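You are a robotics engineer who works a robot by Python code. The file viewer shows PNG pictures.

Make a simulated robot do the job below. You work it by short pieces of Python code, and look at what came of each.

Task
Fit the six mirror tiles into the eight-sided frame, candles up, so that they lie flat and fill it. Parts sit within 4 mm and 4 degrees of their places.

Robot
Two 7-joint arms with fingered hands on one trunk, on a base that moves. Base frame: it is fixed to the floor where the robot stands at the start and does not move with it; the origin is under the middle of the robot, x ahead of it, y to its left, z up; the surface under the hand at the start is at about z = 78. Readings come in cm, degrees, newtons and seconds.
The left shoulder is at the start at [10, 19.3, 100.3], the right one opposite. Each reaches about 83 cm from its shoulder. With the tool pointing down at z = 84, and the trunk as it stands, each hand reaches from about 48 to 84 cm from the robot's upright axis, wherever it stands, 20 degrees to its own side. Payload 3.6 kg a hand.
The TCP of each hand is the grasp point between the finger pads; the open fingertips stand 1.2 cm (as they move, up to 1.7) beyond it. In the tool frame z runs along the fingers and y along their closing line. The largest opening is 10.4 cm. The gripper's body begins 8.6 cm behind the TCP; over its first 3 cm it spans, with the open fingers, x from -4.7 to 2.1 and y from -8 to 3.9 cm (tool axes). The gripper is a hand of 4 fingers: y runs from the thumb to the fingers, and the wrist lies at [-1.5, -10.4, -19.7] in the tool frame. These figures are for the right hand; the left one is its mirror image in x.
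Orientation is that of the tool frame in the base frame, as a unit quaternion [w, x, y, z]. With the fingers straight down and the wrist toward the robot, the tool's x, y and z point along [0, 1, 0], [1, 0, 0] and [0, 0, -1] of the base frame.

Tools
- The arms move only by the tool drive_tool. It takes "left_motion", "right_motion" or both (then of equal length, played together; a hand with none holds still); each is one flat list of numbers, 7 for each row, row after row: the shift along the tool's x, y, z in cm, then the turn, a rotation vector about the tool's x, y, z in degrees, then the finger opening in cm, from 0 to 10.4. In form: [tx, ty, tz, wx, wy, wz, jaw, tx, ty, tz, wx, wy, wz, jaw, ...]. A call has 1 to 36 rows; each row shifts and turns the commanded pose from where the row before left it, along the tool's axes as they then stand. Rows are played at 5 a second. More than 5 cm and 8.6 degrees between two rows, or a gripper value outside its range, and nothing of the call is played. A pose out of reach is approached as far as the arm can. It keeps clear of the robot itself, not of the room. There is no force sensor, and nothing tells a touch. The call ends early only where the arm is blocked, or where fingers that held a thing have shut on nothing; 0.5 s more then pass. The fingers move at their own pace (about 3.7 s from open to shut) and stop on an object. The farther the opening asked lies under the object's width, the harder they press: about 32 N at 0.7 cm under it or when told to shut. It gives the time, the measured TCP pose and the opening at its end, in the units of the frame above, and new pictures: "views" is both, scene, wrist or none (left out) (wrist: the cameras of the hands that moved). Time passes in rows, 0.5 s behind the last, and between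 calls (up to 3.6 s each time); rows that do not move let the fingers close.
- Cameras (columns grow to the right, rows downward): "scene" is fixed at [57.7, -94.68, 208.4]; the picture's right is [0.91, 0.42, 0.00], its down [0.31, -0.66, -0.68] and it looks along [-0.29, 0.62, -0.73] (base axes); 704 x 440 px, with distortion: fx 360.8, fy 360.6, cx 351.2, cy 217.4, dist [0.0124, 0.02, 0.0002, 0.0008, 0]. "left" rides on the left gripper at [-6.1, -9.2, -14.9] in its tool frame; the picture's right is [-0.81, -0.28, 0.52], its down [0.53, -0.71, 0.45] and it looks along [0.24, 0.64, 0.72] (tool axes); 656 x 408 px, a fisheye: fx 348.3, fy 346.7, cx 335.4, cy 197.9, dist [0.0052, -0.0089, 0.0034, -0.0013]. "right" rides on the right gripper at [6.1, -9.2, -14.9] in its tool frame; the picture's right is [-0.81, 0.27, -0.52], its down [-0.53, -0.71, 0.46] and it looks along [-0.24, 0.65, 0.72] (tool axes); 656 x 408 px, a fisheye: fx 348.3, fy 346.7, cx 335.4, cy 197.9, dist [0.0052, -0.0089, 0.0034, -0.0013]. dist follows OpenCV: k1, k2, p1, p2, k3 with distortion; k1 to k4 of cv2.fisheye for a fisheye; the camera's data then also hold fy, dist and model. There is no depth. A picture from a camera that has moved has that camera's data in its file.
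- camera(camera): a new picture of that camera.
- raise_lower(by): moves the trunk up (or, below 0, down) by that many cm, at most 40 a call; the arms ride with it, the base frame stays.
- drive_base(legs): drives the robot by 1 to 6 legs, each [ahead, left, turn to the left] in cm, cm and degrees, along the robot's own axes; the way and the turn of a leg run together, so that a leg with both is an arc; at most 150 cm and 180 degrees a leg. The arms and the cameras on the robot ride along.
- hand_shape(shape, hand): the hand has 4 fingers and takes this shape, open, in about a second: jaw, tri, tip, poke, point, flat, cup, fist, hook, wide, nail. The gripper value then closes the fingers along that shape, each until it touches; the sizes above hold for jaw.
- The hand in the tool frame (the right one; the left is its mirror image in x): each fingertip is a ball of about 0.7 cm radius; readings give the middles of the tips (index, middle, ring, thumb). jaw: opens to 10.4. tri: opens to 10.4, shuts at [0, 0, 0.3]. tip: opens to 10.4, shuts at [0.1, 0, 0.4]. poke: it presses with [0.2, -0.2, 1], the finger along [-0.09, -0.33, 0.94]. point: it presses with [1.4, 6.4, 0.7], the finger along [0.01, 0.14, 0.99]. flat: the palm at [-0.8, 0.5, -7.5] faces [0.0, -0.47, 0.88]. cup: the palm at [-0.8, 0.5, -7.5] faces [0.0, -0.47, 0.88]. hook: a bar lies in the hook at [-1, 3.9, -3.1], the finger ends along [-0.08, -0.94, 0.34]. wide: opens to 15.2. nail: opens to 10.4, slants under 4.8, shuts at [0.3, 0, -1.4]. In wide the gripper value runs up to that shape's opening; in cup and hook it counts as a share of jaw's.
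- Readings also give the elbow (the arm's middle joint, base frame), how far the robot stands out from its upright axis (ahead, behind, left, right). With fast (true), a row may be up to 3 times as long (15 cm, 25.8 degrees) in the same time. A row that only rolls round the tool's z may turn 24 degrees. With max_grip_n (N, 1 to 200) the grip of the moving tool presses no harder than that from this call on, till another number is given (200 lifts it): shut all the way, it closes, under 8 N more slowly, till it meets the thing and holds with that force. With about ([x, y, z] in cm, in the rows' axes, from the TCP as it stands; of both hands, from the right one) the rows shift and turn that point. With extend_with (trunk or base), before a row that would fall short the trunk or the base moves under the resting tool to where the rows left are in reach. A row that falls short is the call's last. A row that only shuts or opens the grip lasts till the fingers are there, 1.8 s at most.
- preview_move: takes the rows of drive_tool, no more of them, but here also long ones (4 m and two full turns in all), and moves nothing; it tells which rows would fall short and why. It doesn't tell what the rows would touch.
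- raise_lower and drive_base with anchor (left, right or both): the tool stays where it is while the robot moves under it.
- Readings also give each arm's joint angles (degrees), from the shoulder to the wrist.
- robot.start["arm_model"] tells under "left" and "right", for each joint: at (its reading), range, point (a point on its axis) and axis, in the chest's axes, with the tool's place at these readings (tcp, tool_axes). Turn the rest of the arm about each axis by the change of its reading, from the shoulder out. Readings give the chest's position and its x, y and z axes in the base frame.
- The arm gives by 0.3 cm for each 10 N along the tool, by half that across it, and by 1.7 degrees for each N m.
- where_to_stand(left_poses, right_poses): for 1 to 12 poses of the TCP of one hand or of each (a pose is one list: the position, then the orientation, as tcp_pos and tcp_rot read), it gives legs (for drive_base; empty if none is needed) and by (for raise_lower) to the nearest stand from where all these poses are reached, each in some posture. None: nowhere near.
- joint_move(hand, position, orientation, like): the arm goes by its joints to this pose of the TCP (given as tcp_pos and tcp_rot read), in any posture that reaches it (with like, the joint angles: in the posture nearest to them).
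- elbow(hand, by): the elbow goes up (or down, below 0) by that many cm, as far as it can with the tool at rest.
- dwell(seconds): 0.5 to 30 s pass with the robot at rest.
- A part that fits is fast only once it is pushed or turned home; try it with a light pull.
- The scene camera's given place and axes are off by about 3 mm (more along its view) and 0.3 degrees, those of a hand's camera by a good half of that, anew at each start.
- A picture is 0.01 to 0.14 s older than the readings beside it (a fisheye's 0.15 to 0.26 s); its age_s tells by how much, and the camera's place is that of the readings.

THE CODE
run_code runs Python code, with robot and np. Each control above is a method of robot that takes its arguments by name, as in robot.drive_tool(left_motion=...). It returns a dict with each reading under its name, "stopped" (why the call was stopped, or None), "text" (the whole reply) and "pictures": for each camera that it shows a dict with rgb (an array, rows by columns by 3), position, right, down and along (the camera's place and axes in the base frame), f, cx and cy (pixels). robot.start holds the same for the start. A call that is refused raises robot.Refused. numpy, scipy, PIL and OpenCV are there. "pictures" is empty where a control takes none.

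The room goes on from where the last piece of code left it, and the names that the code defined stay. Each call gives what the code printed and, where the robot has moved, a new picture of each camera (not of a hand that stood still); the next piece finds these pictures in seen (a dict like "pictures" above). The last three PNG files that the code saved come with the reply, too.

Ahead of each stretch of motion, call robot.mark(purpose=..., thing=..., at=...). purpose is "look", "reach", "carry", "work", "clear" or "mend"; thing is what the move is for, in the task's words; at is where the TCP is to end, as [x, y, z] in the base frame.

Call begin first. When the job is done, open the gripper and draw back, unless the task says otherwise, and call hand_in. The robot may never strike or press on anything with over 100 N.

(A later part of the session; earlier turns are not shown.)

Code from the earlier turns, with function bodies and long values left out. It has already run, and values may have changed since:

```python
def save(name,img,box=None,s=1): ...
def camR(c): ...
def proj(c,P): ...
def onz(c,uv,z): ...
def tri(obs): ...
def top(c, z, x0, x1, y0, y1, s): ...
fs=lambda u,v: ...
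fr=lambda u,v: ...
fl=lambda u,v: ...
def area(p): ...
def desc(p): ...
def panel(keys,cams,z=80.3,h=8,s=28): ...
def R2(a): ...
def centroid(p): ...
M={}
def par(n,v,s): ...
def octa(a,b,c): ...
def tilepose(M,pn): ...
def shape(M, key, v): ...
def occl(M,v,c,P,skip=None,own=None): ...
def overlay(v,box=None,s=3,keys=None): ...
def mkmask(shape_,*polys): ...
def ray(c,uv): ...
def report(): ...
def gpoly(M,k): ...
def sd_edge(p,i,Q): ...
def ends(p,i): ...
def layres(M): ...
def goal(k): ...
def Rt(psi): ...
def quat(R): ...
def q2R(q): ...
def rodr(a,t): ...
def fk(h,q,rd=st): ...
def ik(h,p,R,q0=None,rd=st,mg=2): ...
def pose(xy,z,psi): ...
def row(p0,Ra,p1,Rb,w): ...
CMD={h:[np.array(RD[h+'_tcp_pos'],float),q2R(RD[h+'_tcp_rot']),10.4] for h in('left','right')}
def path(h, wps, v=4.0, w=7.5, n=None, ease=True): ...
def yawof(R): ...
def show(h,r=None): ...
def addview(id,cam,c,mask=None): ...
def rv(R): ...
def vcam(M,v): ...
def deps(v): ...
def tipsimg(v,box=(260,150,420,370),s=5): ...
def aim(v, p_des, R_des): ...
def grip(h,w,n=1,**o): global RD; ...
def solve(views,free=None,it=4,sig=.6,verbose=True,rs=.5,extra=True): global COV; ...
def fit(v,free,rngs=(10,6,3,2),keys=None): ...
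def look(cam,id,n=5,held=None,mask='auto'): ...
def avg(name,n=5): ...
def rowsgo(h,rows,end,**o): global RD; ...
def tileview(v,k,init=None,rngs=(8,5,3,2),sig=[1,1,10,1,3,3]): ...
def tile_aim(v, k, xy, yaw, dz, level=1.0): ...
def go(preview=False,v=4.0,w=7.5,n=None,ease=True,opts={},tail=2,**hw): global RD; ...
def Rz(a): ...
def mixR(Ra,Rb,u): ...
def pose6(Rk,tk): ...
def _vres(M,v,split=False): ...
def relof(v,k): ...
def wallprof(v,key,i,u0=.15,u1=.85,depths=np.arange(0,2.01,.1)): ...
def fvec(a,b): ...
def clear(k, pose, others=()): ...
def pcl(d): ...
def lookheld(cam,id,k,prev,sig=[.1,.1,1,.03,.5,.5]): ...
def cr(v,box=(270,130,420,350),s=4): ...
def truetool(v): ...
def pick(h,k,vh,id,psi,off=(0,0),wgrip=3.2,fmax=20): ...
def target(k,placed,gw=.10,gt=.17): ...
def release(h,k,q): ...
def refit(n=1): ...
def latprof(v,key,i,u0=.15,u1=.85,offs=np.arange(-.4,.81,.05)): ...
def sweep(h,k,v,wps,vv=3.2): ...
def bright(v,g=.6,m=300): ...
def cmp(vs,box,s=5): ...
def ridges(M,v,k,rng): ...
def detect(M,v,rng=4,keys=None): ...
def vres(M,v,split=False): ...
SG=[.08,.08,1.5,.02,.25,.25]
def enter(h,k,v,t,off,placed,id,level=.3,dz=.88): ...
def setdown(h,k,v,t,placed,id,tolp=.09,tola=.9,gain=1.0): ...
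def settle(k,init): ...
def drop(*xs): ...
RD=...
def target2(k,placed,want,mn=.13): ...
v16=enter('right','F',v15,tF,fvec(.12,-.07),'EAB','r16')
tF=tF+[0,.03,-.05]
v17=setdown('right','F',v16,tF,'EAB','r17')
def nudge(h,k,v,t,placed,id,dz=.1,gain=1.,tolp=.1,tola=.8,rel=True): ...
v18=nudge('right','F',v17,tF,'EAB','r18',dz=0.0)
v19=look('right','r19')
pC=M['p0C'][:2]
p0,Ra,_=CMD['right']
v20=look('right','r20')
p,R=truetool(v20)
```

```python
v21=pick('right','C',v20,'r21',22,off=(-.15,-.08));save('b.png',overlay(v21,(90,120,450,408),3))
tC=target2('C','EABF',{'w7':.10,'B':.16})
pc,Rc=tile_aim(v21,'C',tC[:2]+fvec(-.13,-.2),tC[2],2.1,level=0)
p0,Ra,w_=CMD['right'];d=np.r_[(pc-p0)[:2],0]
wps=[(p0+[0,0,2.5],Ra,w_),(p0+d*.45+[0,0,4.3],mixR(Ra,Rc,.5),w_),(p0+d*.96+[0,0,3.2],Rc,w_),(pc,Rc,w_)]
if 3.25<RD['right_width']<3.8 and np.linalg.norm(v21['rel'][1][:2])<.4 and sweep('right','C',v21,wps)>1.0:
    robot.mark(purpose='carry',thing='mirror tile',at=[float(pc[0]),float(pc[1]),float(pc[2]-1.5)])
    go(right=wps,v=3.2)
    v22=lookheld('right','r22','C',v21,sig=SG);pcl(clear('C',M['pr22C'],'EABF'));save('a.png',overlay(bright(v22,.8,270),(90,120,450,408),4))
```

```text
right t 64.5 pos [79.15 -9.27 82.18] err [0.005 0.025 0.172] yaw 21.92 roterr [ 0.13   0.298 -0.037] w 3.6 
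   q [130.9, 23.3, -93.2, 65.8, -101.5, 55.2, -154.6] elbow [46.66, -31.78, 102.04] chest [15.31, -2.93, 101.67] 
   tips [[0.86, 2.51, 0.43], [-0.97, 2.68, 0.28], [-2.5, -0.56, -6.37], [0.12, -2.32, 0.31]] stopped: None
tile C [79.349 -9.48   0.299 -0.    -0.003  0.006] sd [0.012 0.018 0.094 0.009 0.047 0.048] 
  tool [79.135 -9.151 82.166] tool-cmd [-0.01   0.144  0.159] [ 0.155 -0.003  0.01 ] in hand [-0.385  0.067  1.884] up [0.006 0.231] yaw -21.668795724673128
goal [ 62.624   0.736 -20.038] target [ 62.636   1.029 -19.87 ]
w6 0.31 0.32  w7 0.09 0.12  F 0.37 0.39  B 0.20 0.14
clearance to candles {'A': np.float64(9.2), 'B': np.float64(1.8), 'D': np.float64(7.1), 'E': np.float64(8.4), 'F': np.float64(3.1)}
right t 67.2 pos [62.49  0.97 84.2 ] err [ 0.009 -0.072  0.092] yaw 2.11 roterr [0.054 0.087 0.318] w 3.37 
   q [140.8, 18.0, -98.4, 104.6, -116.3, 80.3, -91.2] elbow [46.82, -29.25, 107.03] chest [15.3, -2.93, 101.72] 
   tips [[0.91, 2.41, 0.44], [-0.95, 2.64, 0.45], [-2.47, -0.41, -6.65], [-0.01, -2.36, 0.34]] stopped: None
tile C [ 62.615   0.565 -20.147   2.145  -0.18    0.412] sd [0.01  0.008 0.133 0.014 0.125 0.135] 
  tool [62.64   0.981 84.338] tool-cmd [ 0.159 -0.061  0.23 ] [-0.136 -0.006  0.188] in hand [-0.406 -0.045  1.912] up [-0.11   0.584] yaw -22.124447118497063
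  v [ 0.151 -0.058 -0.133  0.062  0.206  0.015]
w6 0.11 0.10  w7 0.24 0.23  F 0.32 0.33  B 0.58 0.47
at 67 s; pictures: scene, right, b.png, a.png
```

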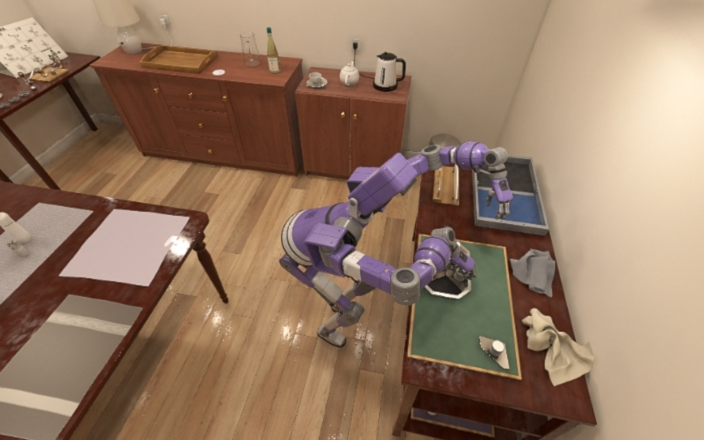

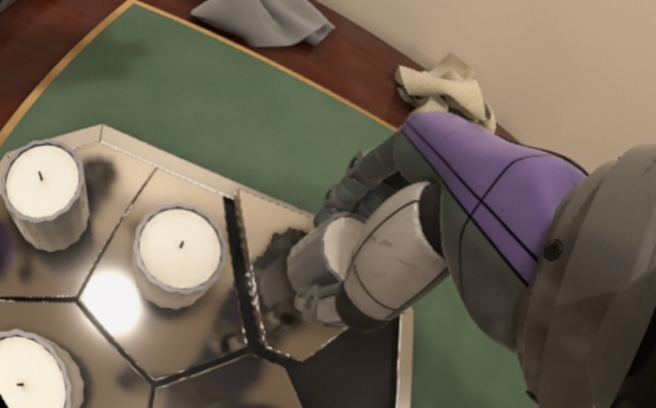

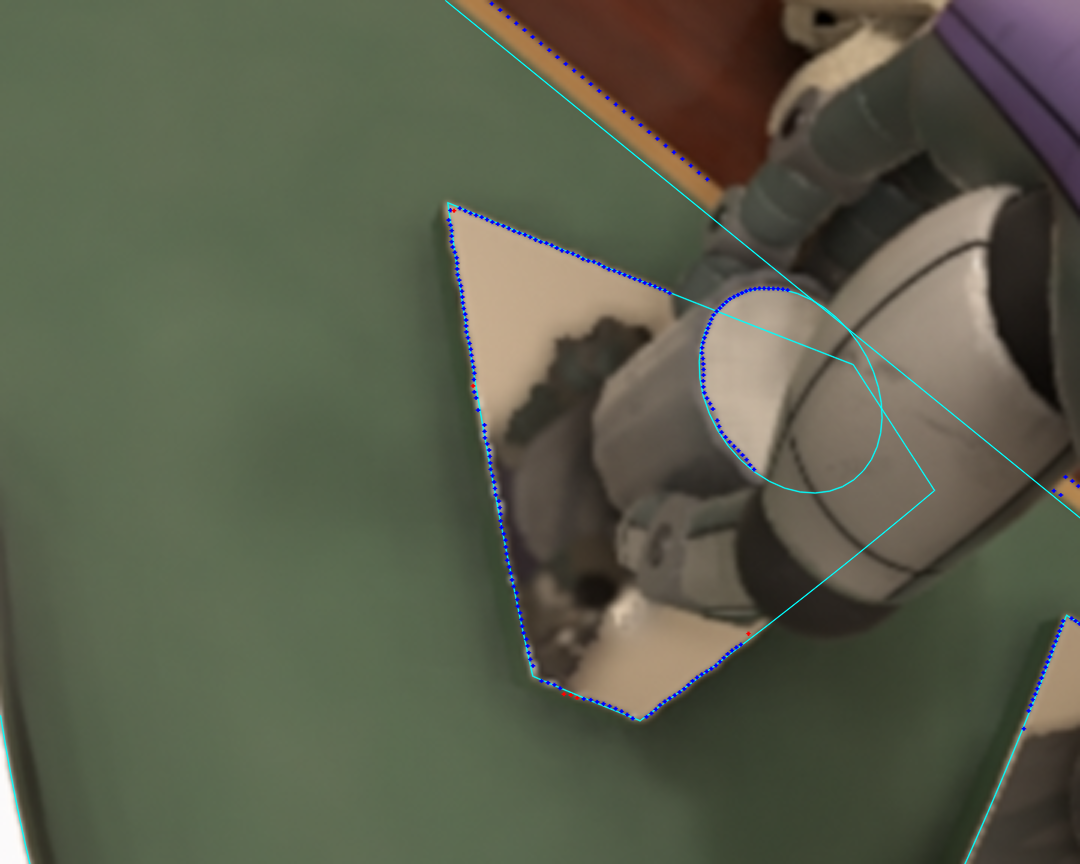

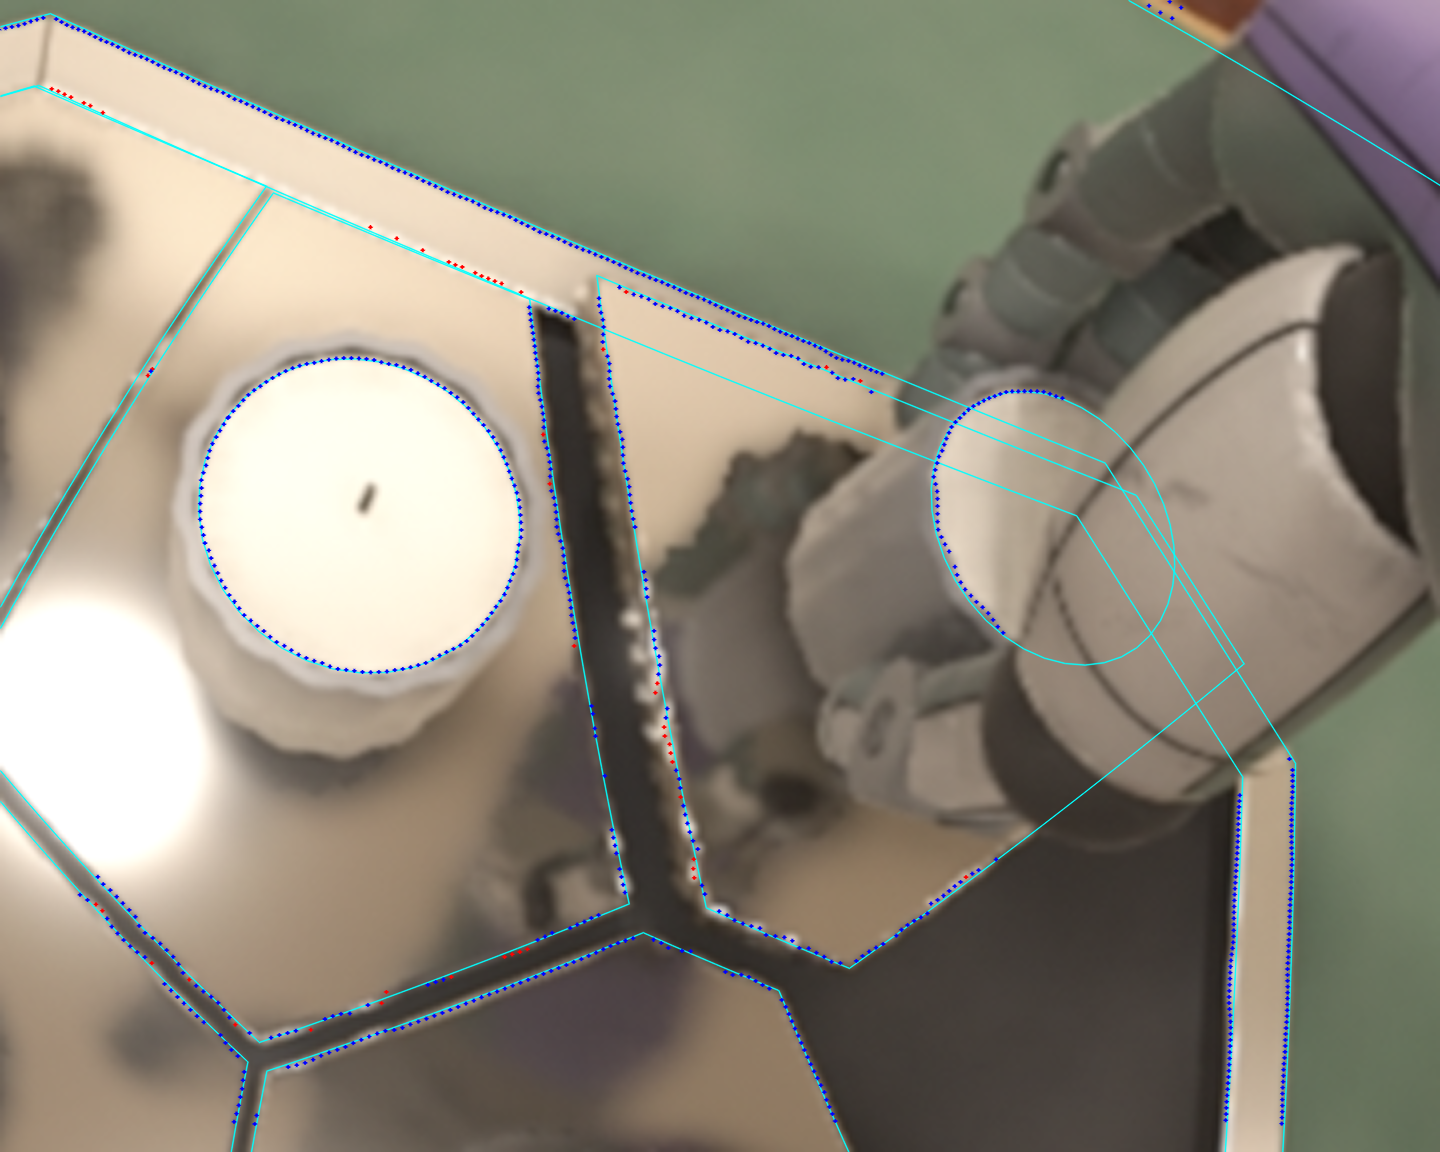

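```python
tC=goal('C')+[*fvec(.06,.14),0];pcl(clear('C',tC,'EABF'))
v23=enter('right','C',v22,tC,fvec(-.12,-.02),'EABF','r23')
```

```text
w6 0.24 0.24  w7 0.12 0.13  F 0.38 0.39  B 0.33 0.25
w6 0.31 0.31  w7 0.24 0.25  F 0.26 0.27  B 0.30 0.22
right t 68.5 pos [62.42  1.22 82.9 ] err [ 0.022 -0.093  0.056] yaw 2.11 roterr [-0.083  0.29   0.209] w 3.45 
   q [139.6, 17.4, -99.3, 104.7, -117.9, 79.9, -90.1] elbow [47.12, -28.69, 106.36] chest [15.3, -2.93, 101.72] 
   tips [[0.91, 2.41, 0.44], [-0.89, 2.58, 0.44], [-2.47, -0.41, -6.65], [0.04, -2.44, 0.23]] stopped: None
tile C [ 62.478   0.901 -19.961   0.777   0.033   0.256] sd [0.009 0.008 0.129 0.016 0.132 0.169] 
  tool [62.511  1.314 82.977] tool-cmd [0.113 0.001 0.134] [-0.202  0.192  0.117] in hand [-0.402 -0.05   1.919] up [-0.325  0.345] yaw -21.976420621807346
  v [ 0.055  0.009 -0.038 -0.008  0.025  0.042]
w6 0.38 0.39  w7 0.28 0.30  F 0.20 0.22  B 0.21 0.14
at 69 s; pictures: scene, right, a.png
```

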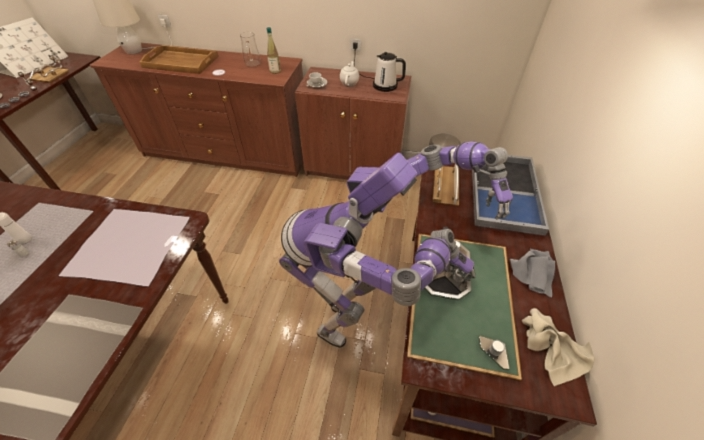

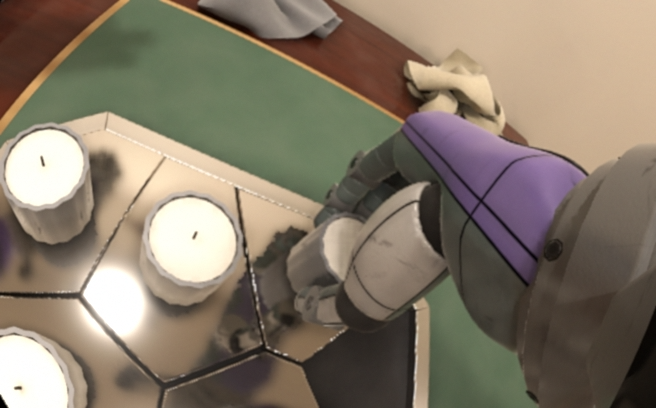

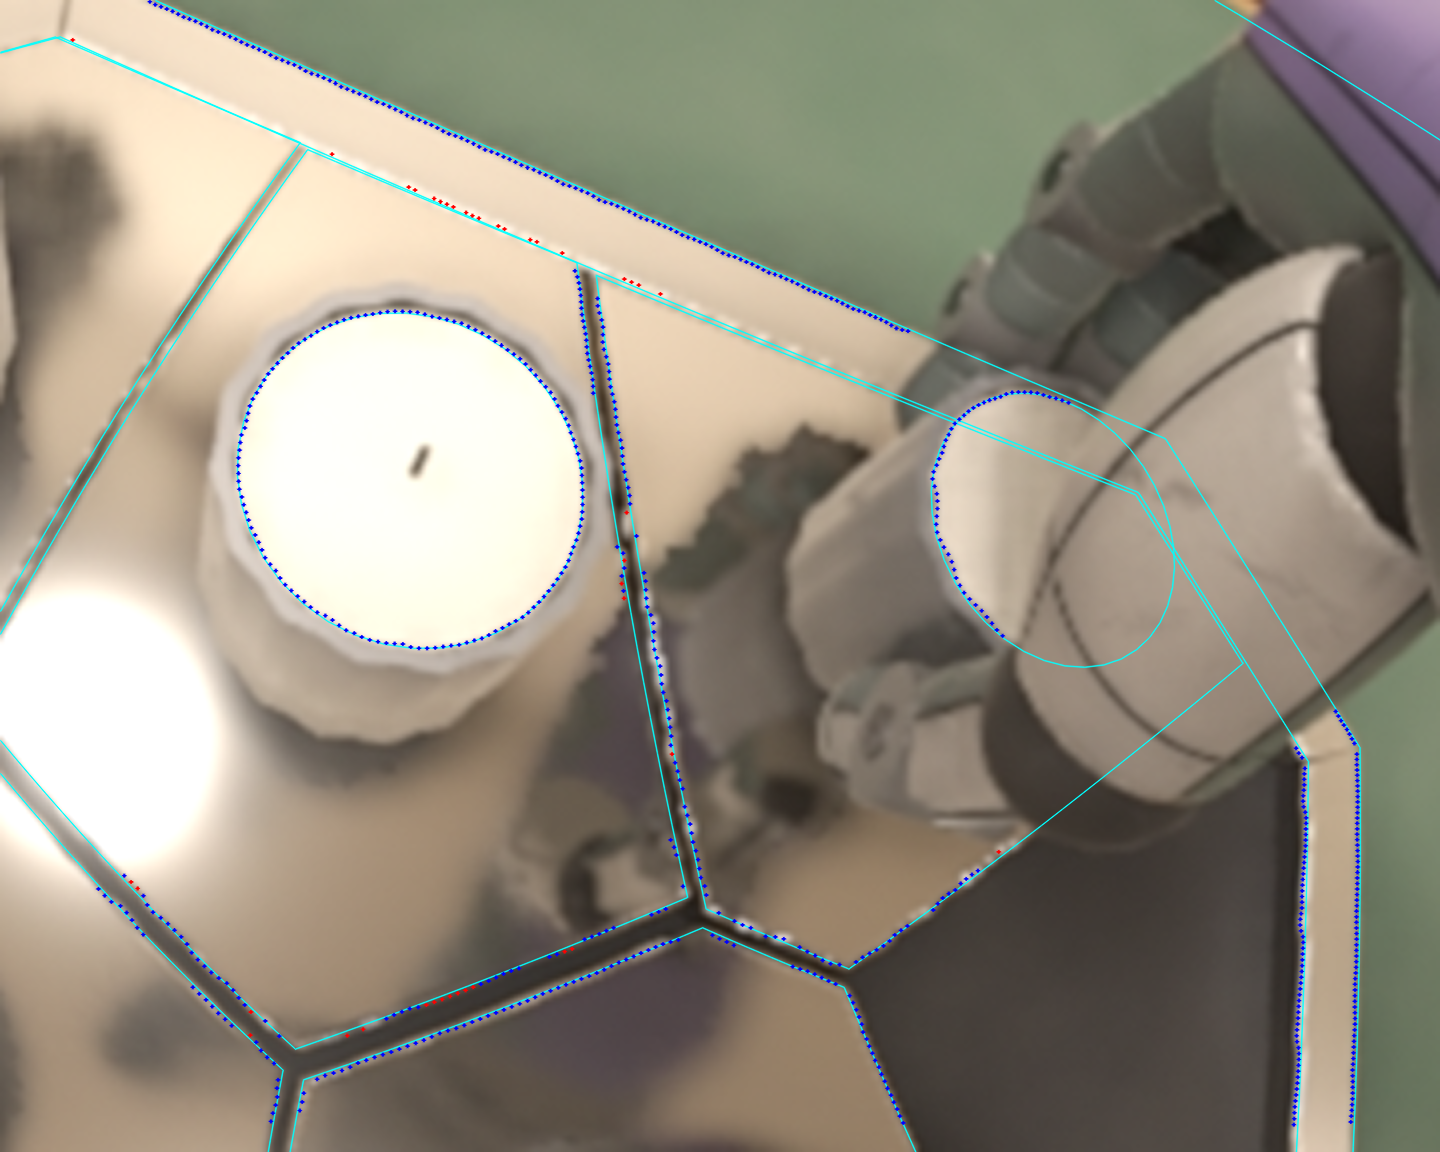

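```python
v24=setdown('right','C',v23,tC,'EABF','r24',gain=.8,tolp=.11)
```

```text
right t 69.7 pos [62.71  1.25 82.86] err [ 0.175 -0.051  0.229] yaw 2.11 roterr [-0.083  0.29   0.271] w 3.43 
   q [139.4, 17.3, -99.4, 104.2, -118.0, 79.6, -90.4] elbow [47.06, -28.75, 105.96] chest [15.29, -2.94, 101.72] 
   tips [[0.91, 2.41, 0.44], [-0.89, 2.58, 0.44], [-2.47, -0.41, -6.65], [0.07, -2.52, 0.32]] stopped: None
tile C [ 62.644   0.834 -19.901   0.702  -0.      0.123] sd [0.01  0.008 0.129 0.016 0.13  0.17 ] 
  tool [62.67   1.242 82.901] tool-cmd [ 0.136 -0.06   0.27 ] [-0.192  0.14   0.18 ] in hand [-0.397 -0.045  1.918] up [-0.28   0.265] yaw -21.91725549558178
  v [ 0.135  0.162 -0.056  0.142  0.046  0.075]
w6 0.20 0.21  w7 0.13 0.16  F 0.36 0.38  B 0.36 0.29
right t 71.0 pos [62.71  1.26 82.86] err [ 0.175 -0.041  0.229] yaw 2.11 roterr [-0.     0.21   0.271] w 5.32 
   q [139.4, 17.4, -99.4, 104.2, -118.1, 79.6, -90.3] elbow [47.06, -28.75, 105.96] chest [15.29, -2.93, 101.72] 
   tips [[0.94, 3.39, 0.43], [-0.93, 3.4, 0.32], [-2.52, -0.7, -5.68], [0.05, -3.52, 0.34]] stopped: None
at 71 s; pictures: scene, right, a.png
```

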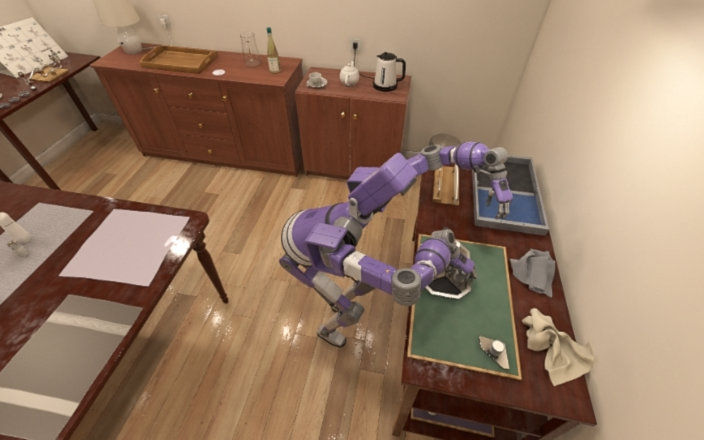

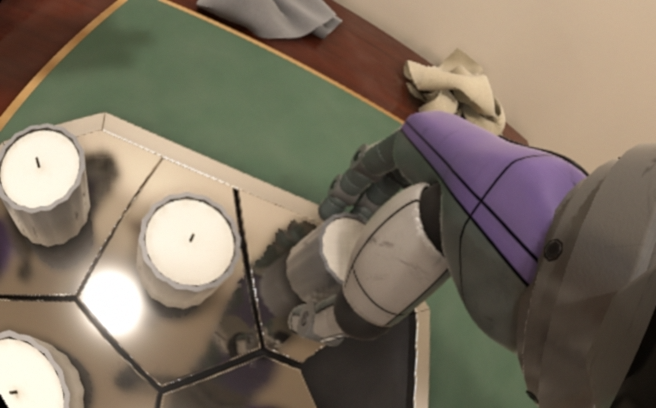

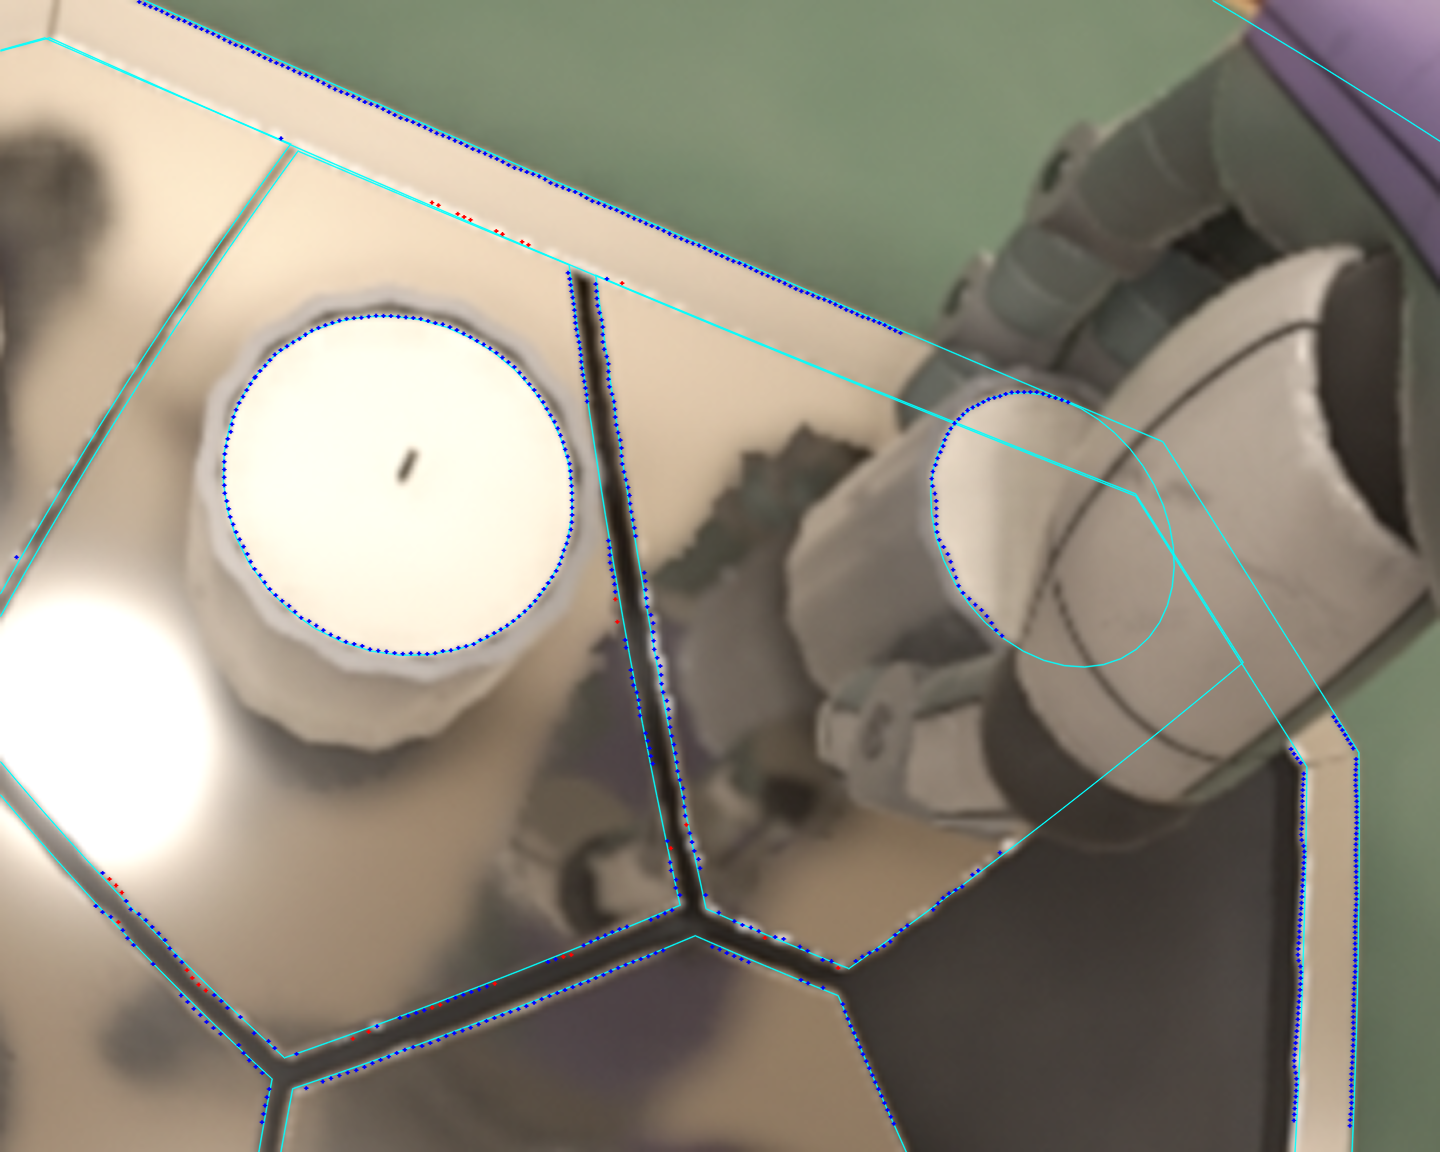

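```python
v25=look('right','r25');fit(v25,['p1C','v_r25'],(3,2));drop(v23,v24);print(M['p1C'])
pD=M['p0D'][:2];p0,Ra,_=CMD['right']
robot.mark(purpose='reach',thing='mirror tile',at=[*map(float,pD),82.2])
go(right=[(p0+[0,0,4.3],Ra,5.6),([65.5,-2.6,89.4],Rt(-4),6.2),([78,-18.5,89.2],Rt(-30),6.2),([*(pD+[0,.2]),86.5],Rt(-35),6.2)])
v26=look('right','r26');p,R=truetool(v26);print(p,M['p0D'],rv(R@Rt(-35).T),M['v_r26'])
vl16=look('left','l16')
refit();save('a.png',overlay(v26,s=2));save('b.png',overlay(vl16,(456,40,656,310),5))
```

```text
[ 62.7     0.864 -20.149   0.605  -0.002   0.003]
right t 73.8 pos [ 81.77 -23.18  86.73] err [-0.002 -0.133  0.23 ] yaw -34.87 roterr [0.097 0.309 0.128] w 6.16 
   q [137.9, 22.2, -98.9, 54.8, -113.6, 77.7, -109.6] elbow [46.07, -31.47, 105.19] chest [15.28, -2.93, 101.72] 
   tips [[0.89, 3.7, 0.44], [-0.89, 3.76, 0.38], [-2.46, -0.7, -5.64], [0.06, -3.83, 0.31]] stopped: None
[ 81.846 -23.05   86.692] [ 81.772 -23.247   0.      0.      0.      0.   ] [0.106 0.514 0.121] [ 0.006  0.005  0.045 -0.28   0.073 -0.041]
gap [0.18  0.257] bev [0.031 0.114 0.081 0.209] fr [56.273  4.828 13.966  8.853 13.538  4.035  1.316 80.721] th [80.274  3.847  1.839] [0.138] [0.077]
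A [49.701 10.311 -0.313  0.592  0.013  0.003] [49.725 10.249 -0.423]
w1 0.11 0.11  w2 0.13 0.12  w3 0.16 0.20  F 0.23 0.25  B 0.31 0.27  E 0.30 0.21
B [58.596  7.742 90.567  0.595 -0.001 -0.003] [58.574  7.583 89.94 ]
w7 0.10 0.15  A 0.26 0.31  F 0.36 0.43  C 0.29 0.40  E 0.16 0.14
C [ 62.72    0.873 -20.031   0.608  -0.002   0.003] [ 62.634   0.763 -20.013]
w6 0.17 0.17  w7 0.07 0.08  F 0.43 0.44  B 0.39 0.29
E [ 57.085  14.917 100.721   0.598  -0.016  -0.007] [57.058 14.878 99.966]
w7 0.09 0.14  w0 0.08 0.15  w1 0.13 0.23  A 0.21 0.30  B 0.14 0.16
F [52.078  0.066  9.667  0.598 -0.001 -0.001] [52.167  0.012  9.829]
w3 0.12 0.09  w4 0.17 0.17  A 0.25 0.23  C 0.44 0.43  B 0.43 0.36
at 74 s; pictures: scene, right, a.png, b.png
```

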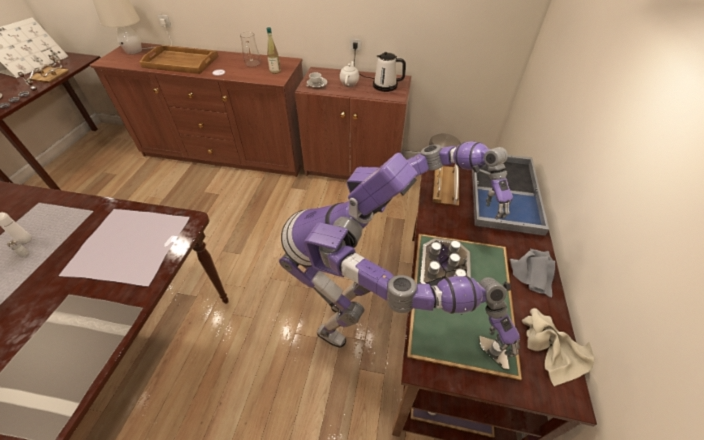

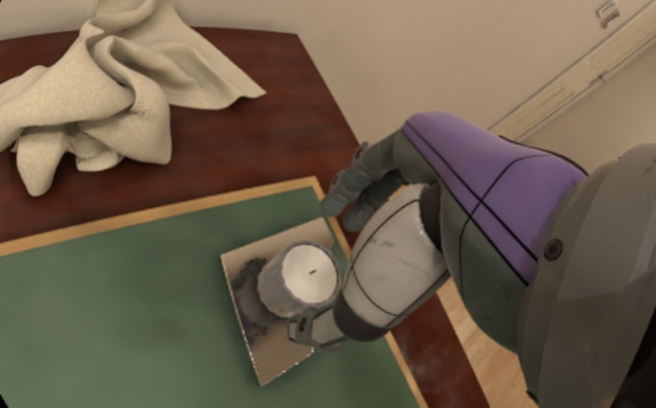

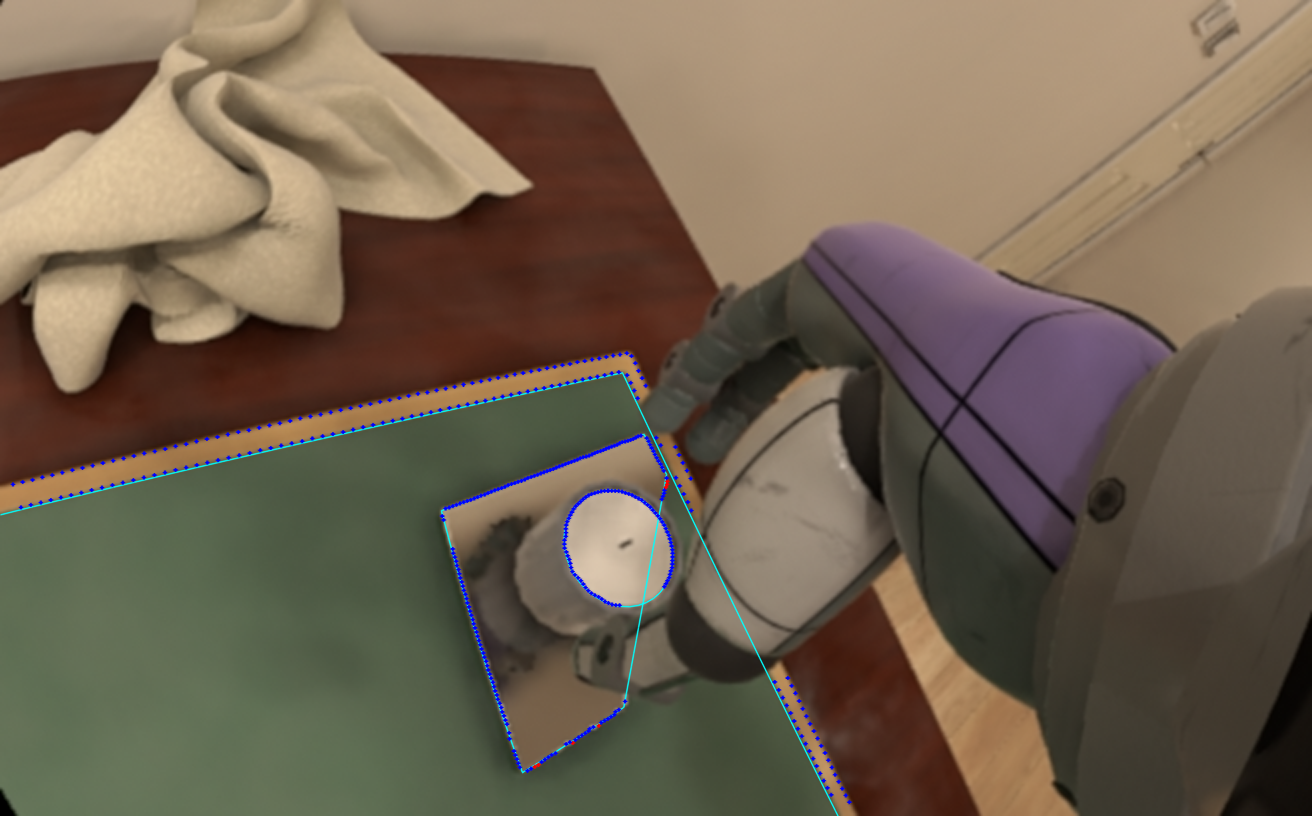

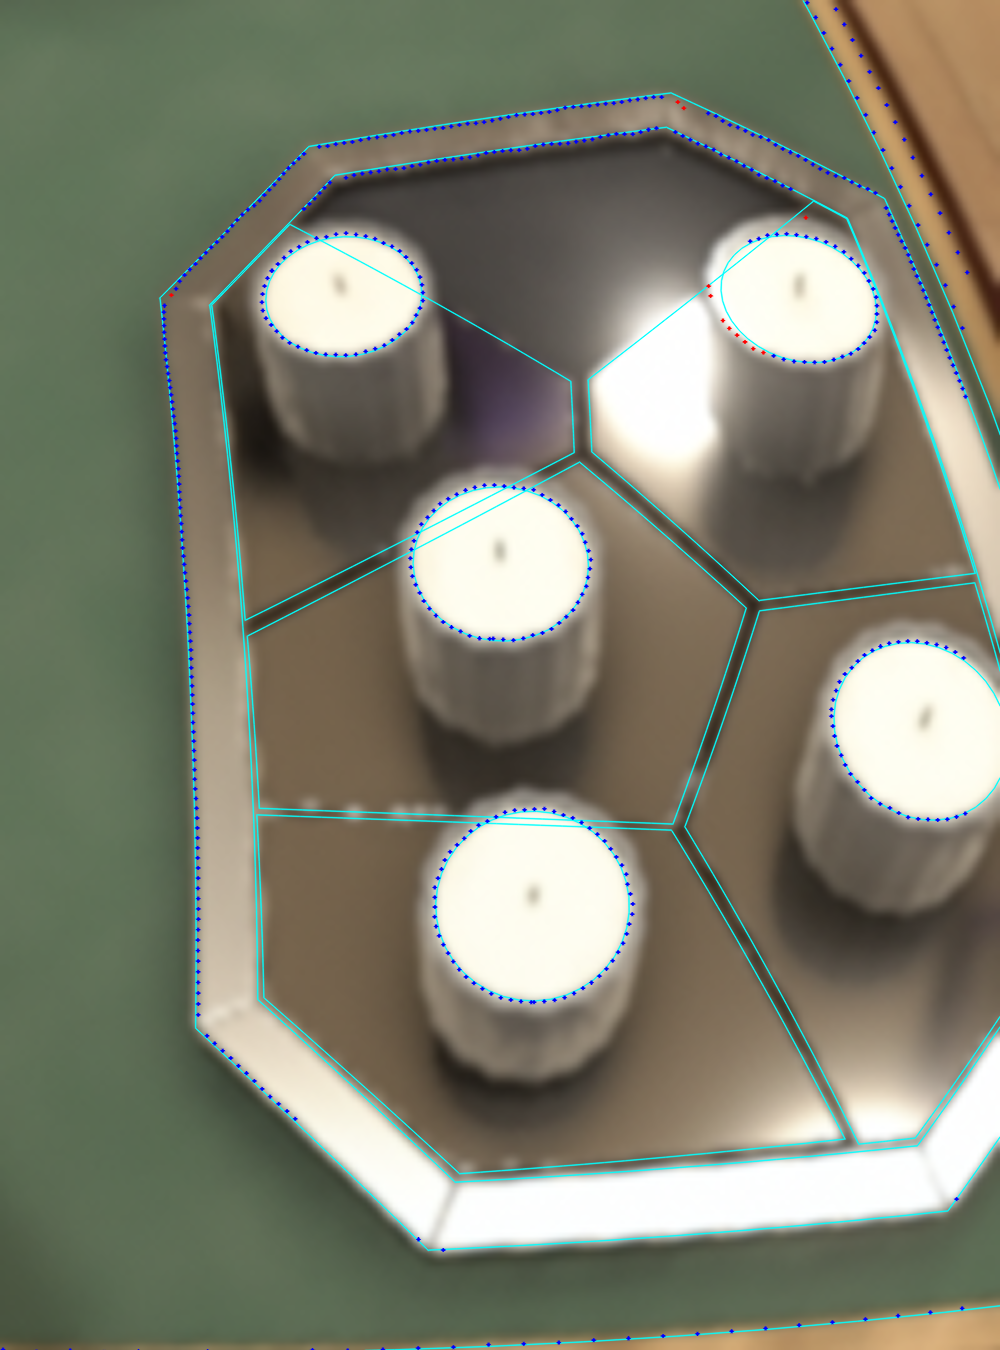

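```python
v27=pick('right','D',v26,'r27',-35,off=(-.1,-.06));save('b.png',overlay(v27,(90,120,450,408),3))
tD=target2('D','EABFC',{'w4':.26,'w5':.26,'w6':.26,'C':.26,'F':.26})
pc,Rc=tile_aim(v27,'D',tD[:2],tD[2],2.1,level=0)
p0,Ra,w_=CMD['right'];d=np.r_[(pc-p0)[:2],0]
wps=[(p0+[0,0,2.5],Ra,w_),(p0+d*.5+[-1,-1.5,5.5],mixR(Ra,Rc,.6),w_),(p0+d*.96+[-.7,-.5,4.2],Rc,w_),(pc,Rc,w_)]
if 3.25<RD['right_width']<3.8 and np.linalg.norm(v27['rel'][1][:2])<.5 and sweep('right','D',v27,wps)>1.0:
    robot.mark(purpose='carry',thing='mirror tile',at=[float(pc[0]),float(pc[1]),float(pc[2]-1.5)])
    go(right=wps,v=3.2)
    v28=lookheld('right','r28','D',v27,sig=SG);pcl(clear('D',M['pr28D'],'EABFC'));save('a.png',overlay(bright(v28,.8,270),(90,120,450,408),4))
```

```text
right t 76.8 pos [ 81.8  -23.3   82.13] err [-0.006 -0.083  0.148] yaw -35.33 roterr [-0.046  0.13  -0.176] w 3.43 
   q [133.9, 23.1, -100.6, 57.2, -116.8, 74.2, -104.9] elbow [46.64, -31.84, 103.25] chest [15.3, -2.94, 101.72] 
   tips [[0.89, 2.28, 0.4], [-0.87, 2.41, 0.34], [-2.46, -0.62, -6.31], [0.01, -2.69, 0.29]] stopped: None
tile D [ 81.745 -23.227  -0.07   -0.     -0.003  -0.007] sd [0.013 0.025 0.103 0.01  0.049 0.047] 
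  tool [ 81.958 -23.235  82.133] tool-cmd [ 0.153 -0.018  0.151] [-0.05   0.056 -0.136] in hand [-0.119 -0.195  1.857] up [0.083 0.466] yaw 35.22208502275084
goal [57.998 -5.475 39.912] target [57.99  -5.358 39.925]
w4 0.28 0.29  w5 0.29 0.29  w6 0.25 0.25  F 0.25 0.29  C 0.30 0.31
clearance to candles {'A': np.float64(11.0), 'B': np.float64(6.1), 'C': np.float64(1.8), 'E': np.float64(13.2), 'F': np.float64(2.0)}
right t 80.0 pos [57.85 -5.37 84.12] err [-0.156 -0.161  0.038] yaw 4.86 roterr [0.228 0.087 0.029] w 3.34 
   q [141.4, 32.2, -97.9, 122.6, -118.2, 81.0, -90.3] elbow [44.35, -36.58, 106.79] chest [15.3, -2.94, 101.68] 
   tips [[0.89, 2.28, 0.4], [-0.87, 2.41, 0.34], [-2.5, -0.36, -6.57], [0.08, -2.7, 0.32]] stopped: None
tile D [57.887 -5.378 39.417  2.016 -0.027  0.213] sd [0.009 0.006 0.127 0.014 0.116 0.143] 
  tool [58.116 -5.228 84.174] tool-cmd [ 0.11  -0.02   0.092] [0.141 0.106 0.149] in hand [-0.139 -0.254  1.882] up [0.311 0.611] yaw 34.4311183205179
  v [-0.046 -0.015  0.016  0.008  0.012  0.036]
w4 0.25 0.23  w5 0.33 0.25  w6 0.31 0.29  F 0.22 0.17  C 0.42 0.35
at 80 s; pictures: scene, right, b.png, a.png
```

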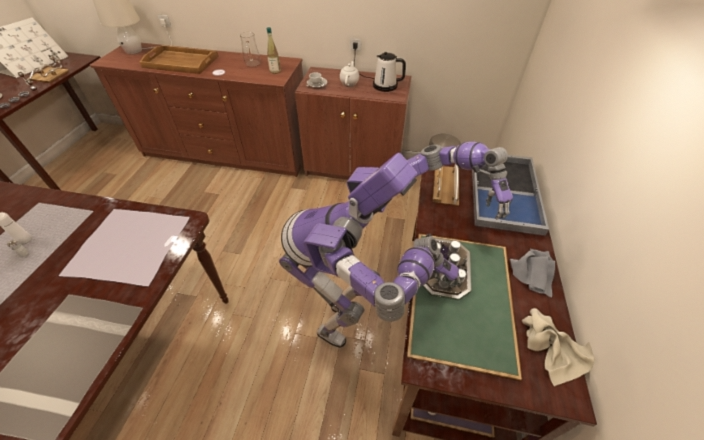

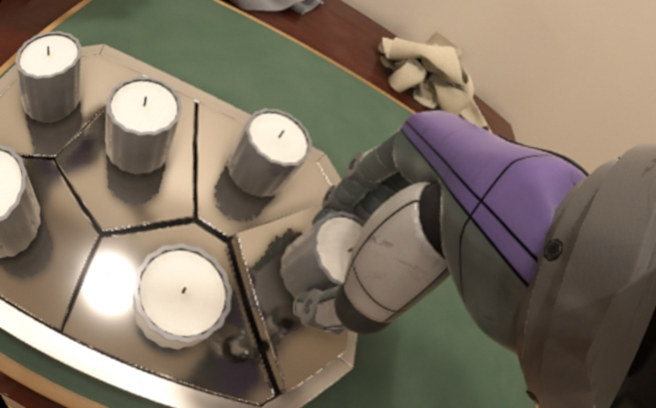

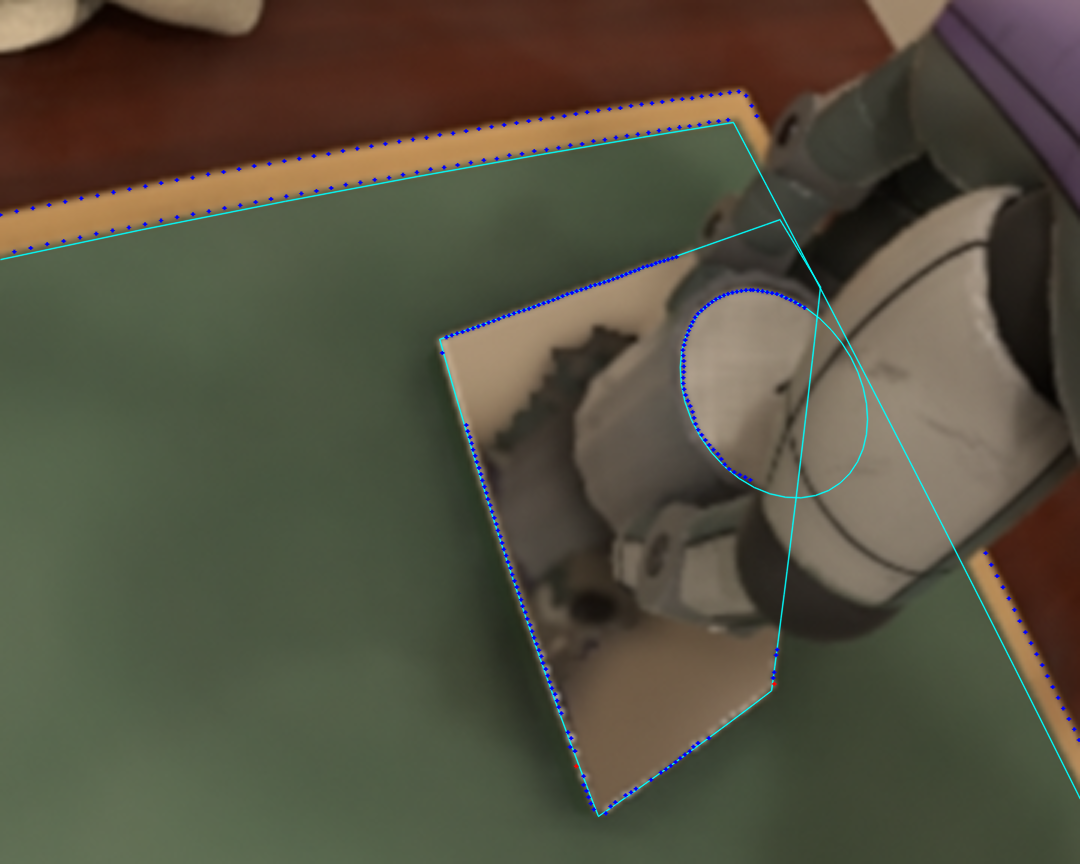

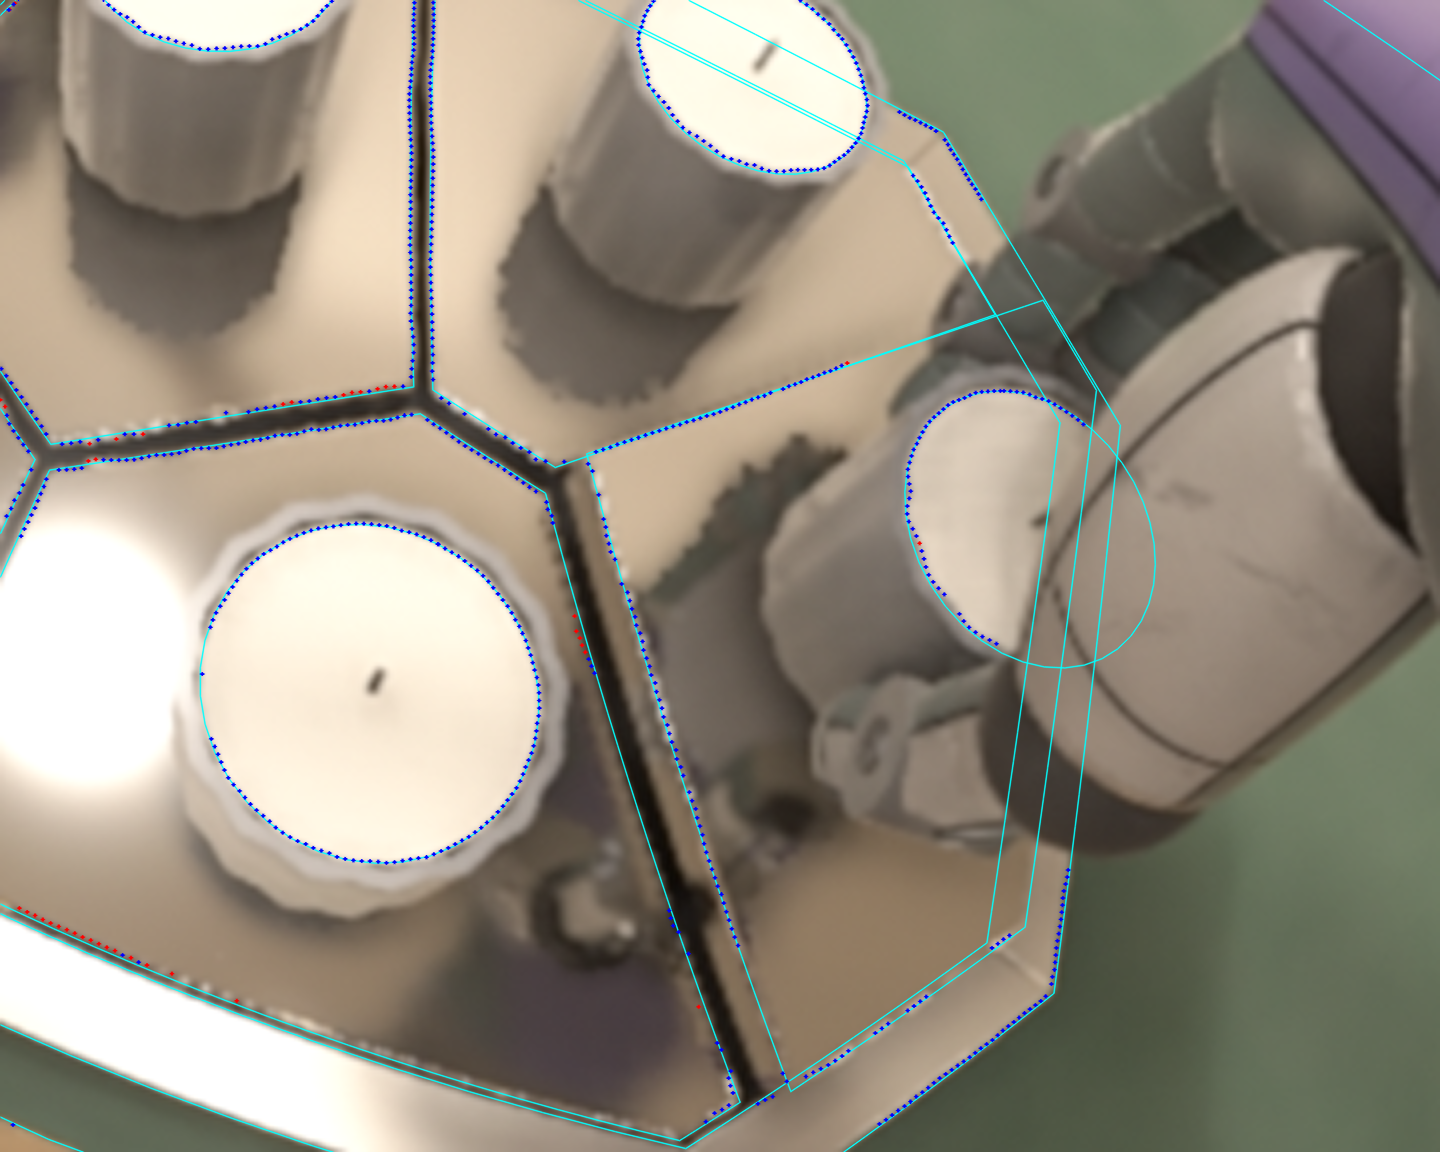

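```python
t_=tD+[0,-.03,0];zf=M['p1E'][3]
p1,Rc=tile_aim(v28,'D',t_[:2],t_[2],1.8,level=.3);p2,_=tile_aim(v28,'D',t_[:2],t_[2],zf-.07,level=.3)
go(right=[(p1,Rc,w_),(p2,Rc,w_)],v=.33)
v29=lookheld('right','r29','D',v28,sig=SG);q=M['pr29D'];pcl(clear('D',q,'EABFC'));save('a.png',overlay(bright(v29,.8,270),(90,120,450,408),4))
if q[3]<zf+.12 and np.linalg.norm(q[:2]-goal('D')[:2])<.22 and abs(q[2]-tD[2])<1.5 and np.linalg.norm(q[4:])<1: release('right','D',q)
else: print('NOT released')
```

```text
right t 81.7 pos [58.22 -5.24 82.78] err [ 0.114 -0.023  0.186] yaw 5.43 roterr [0.377 0.158 0.085] w 3.34 
   q [139.8, 32.2, -99.0, 122.4, -120.5, 79.9, -90.2] elbow [44.53, -36.63, 105.78] chest [15.3, -2.93, 101.68] 
   tips [[0.89, 2.28, 0.4], [-0.87, 2.41, 0.34], [-2.5, -0.36, -6.57], [0.08, -2.7, 0.32]] stopped: None
tile D [58.065 -5.319 40.204  0.639 -0.298  0.041] sd [0.009 0.009 0.131 0.015 0.132 0.154] 
  tool [58.274 -5.161 82.81 ] tool-cmd [0.168 0.057 0.216] [0.213 0.041 0.119] in hand [-0.15  -0.24   1.894] up [0.666 0.602] yaw 34.74099591159251
  v [-0.012 -0.044  0.002  0.019  0.025  0.074]
w4 0.33 0.36  w5 0.29 0.34  w6 0.21 0.22  F 0.27 0.34  C 0.19 0.25
right t 83.2 pos [58.06 -5.19 82.63] err [-0.046  0.027  0.036] yaw 5.43 roterr [0.292 0.235 0.084] w 5.43 
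   q [139.6, 32.1, -99.1, 122.4, -120.7, 79.9, -90.1] elbow [44.4, -36.53, 105.7] chest [15.3, -2.93, 101.68] 
   tips [[0.85, 3.37, 0.5], [-0.91, 3.37, 0.42], [-2.52, -0.67, -5.65], [0.01, -3.51, 0.22]] stopped: None
at 83 s; pictures: scene, right, a.png
```

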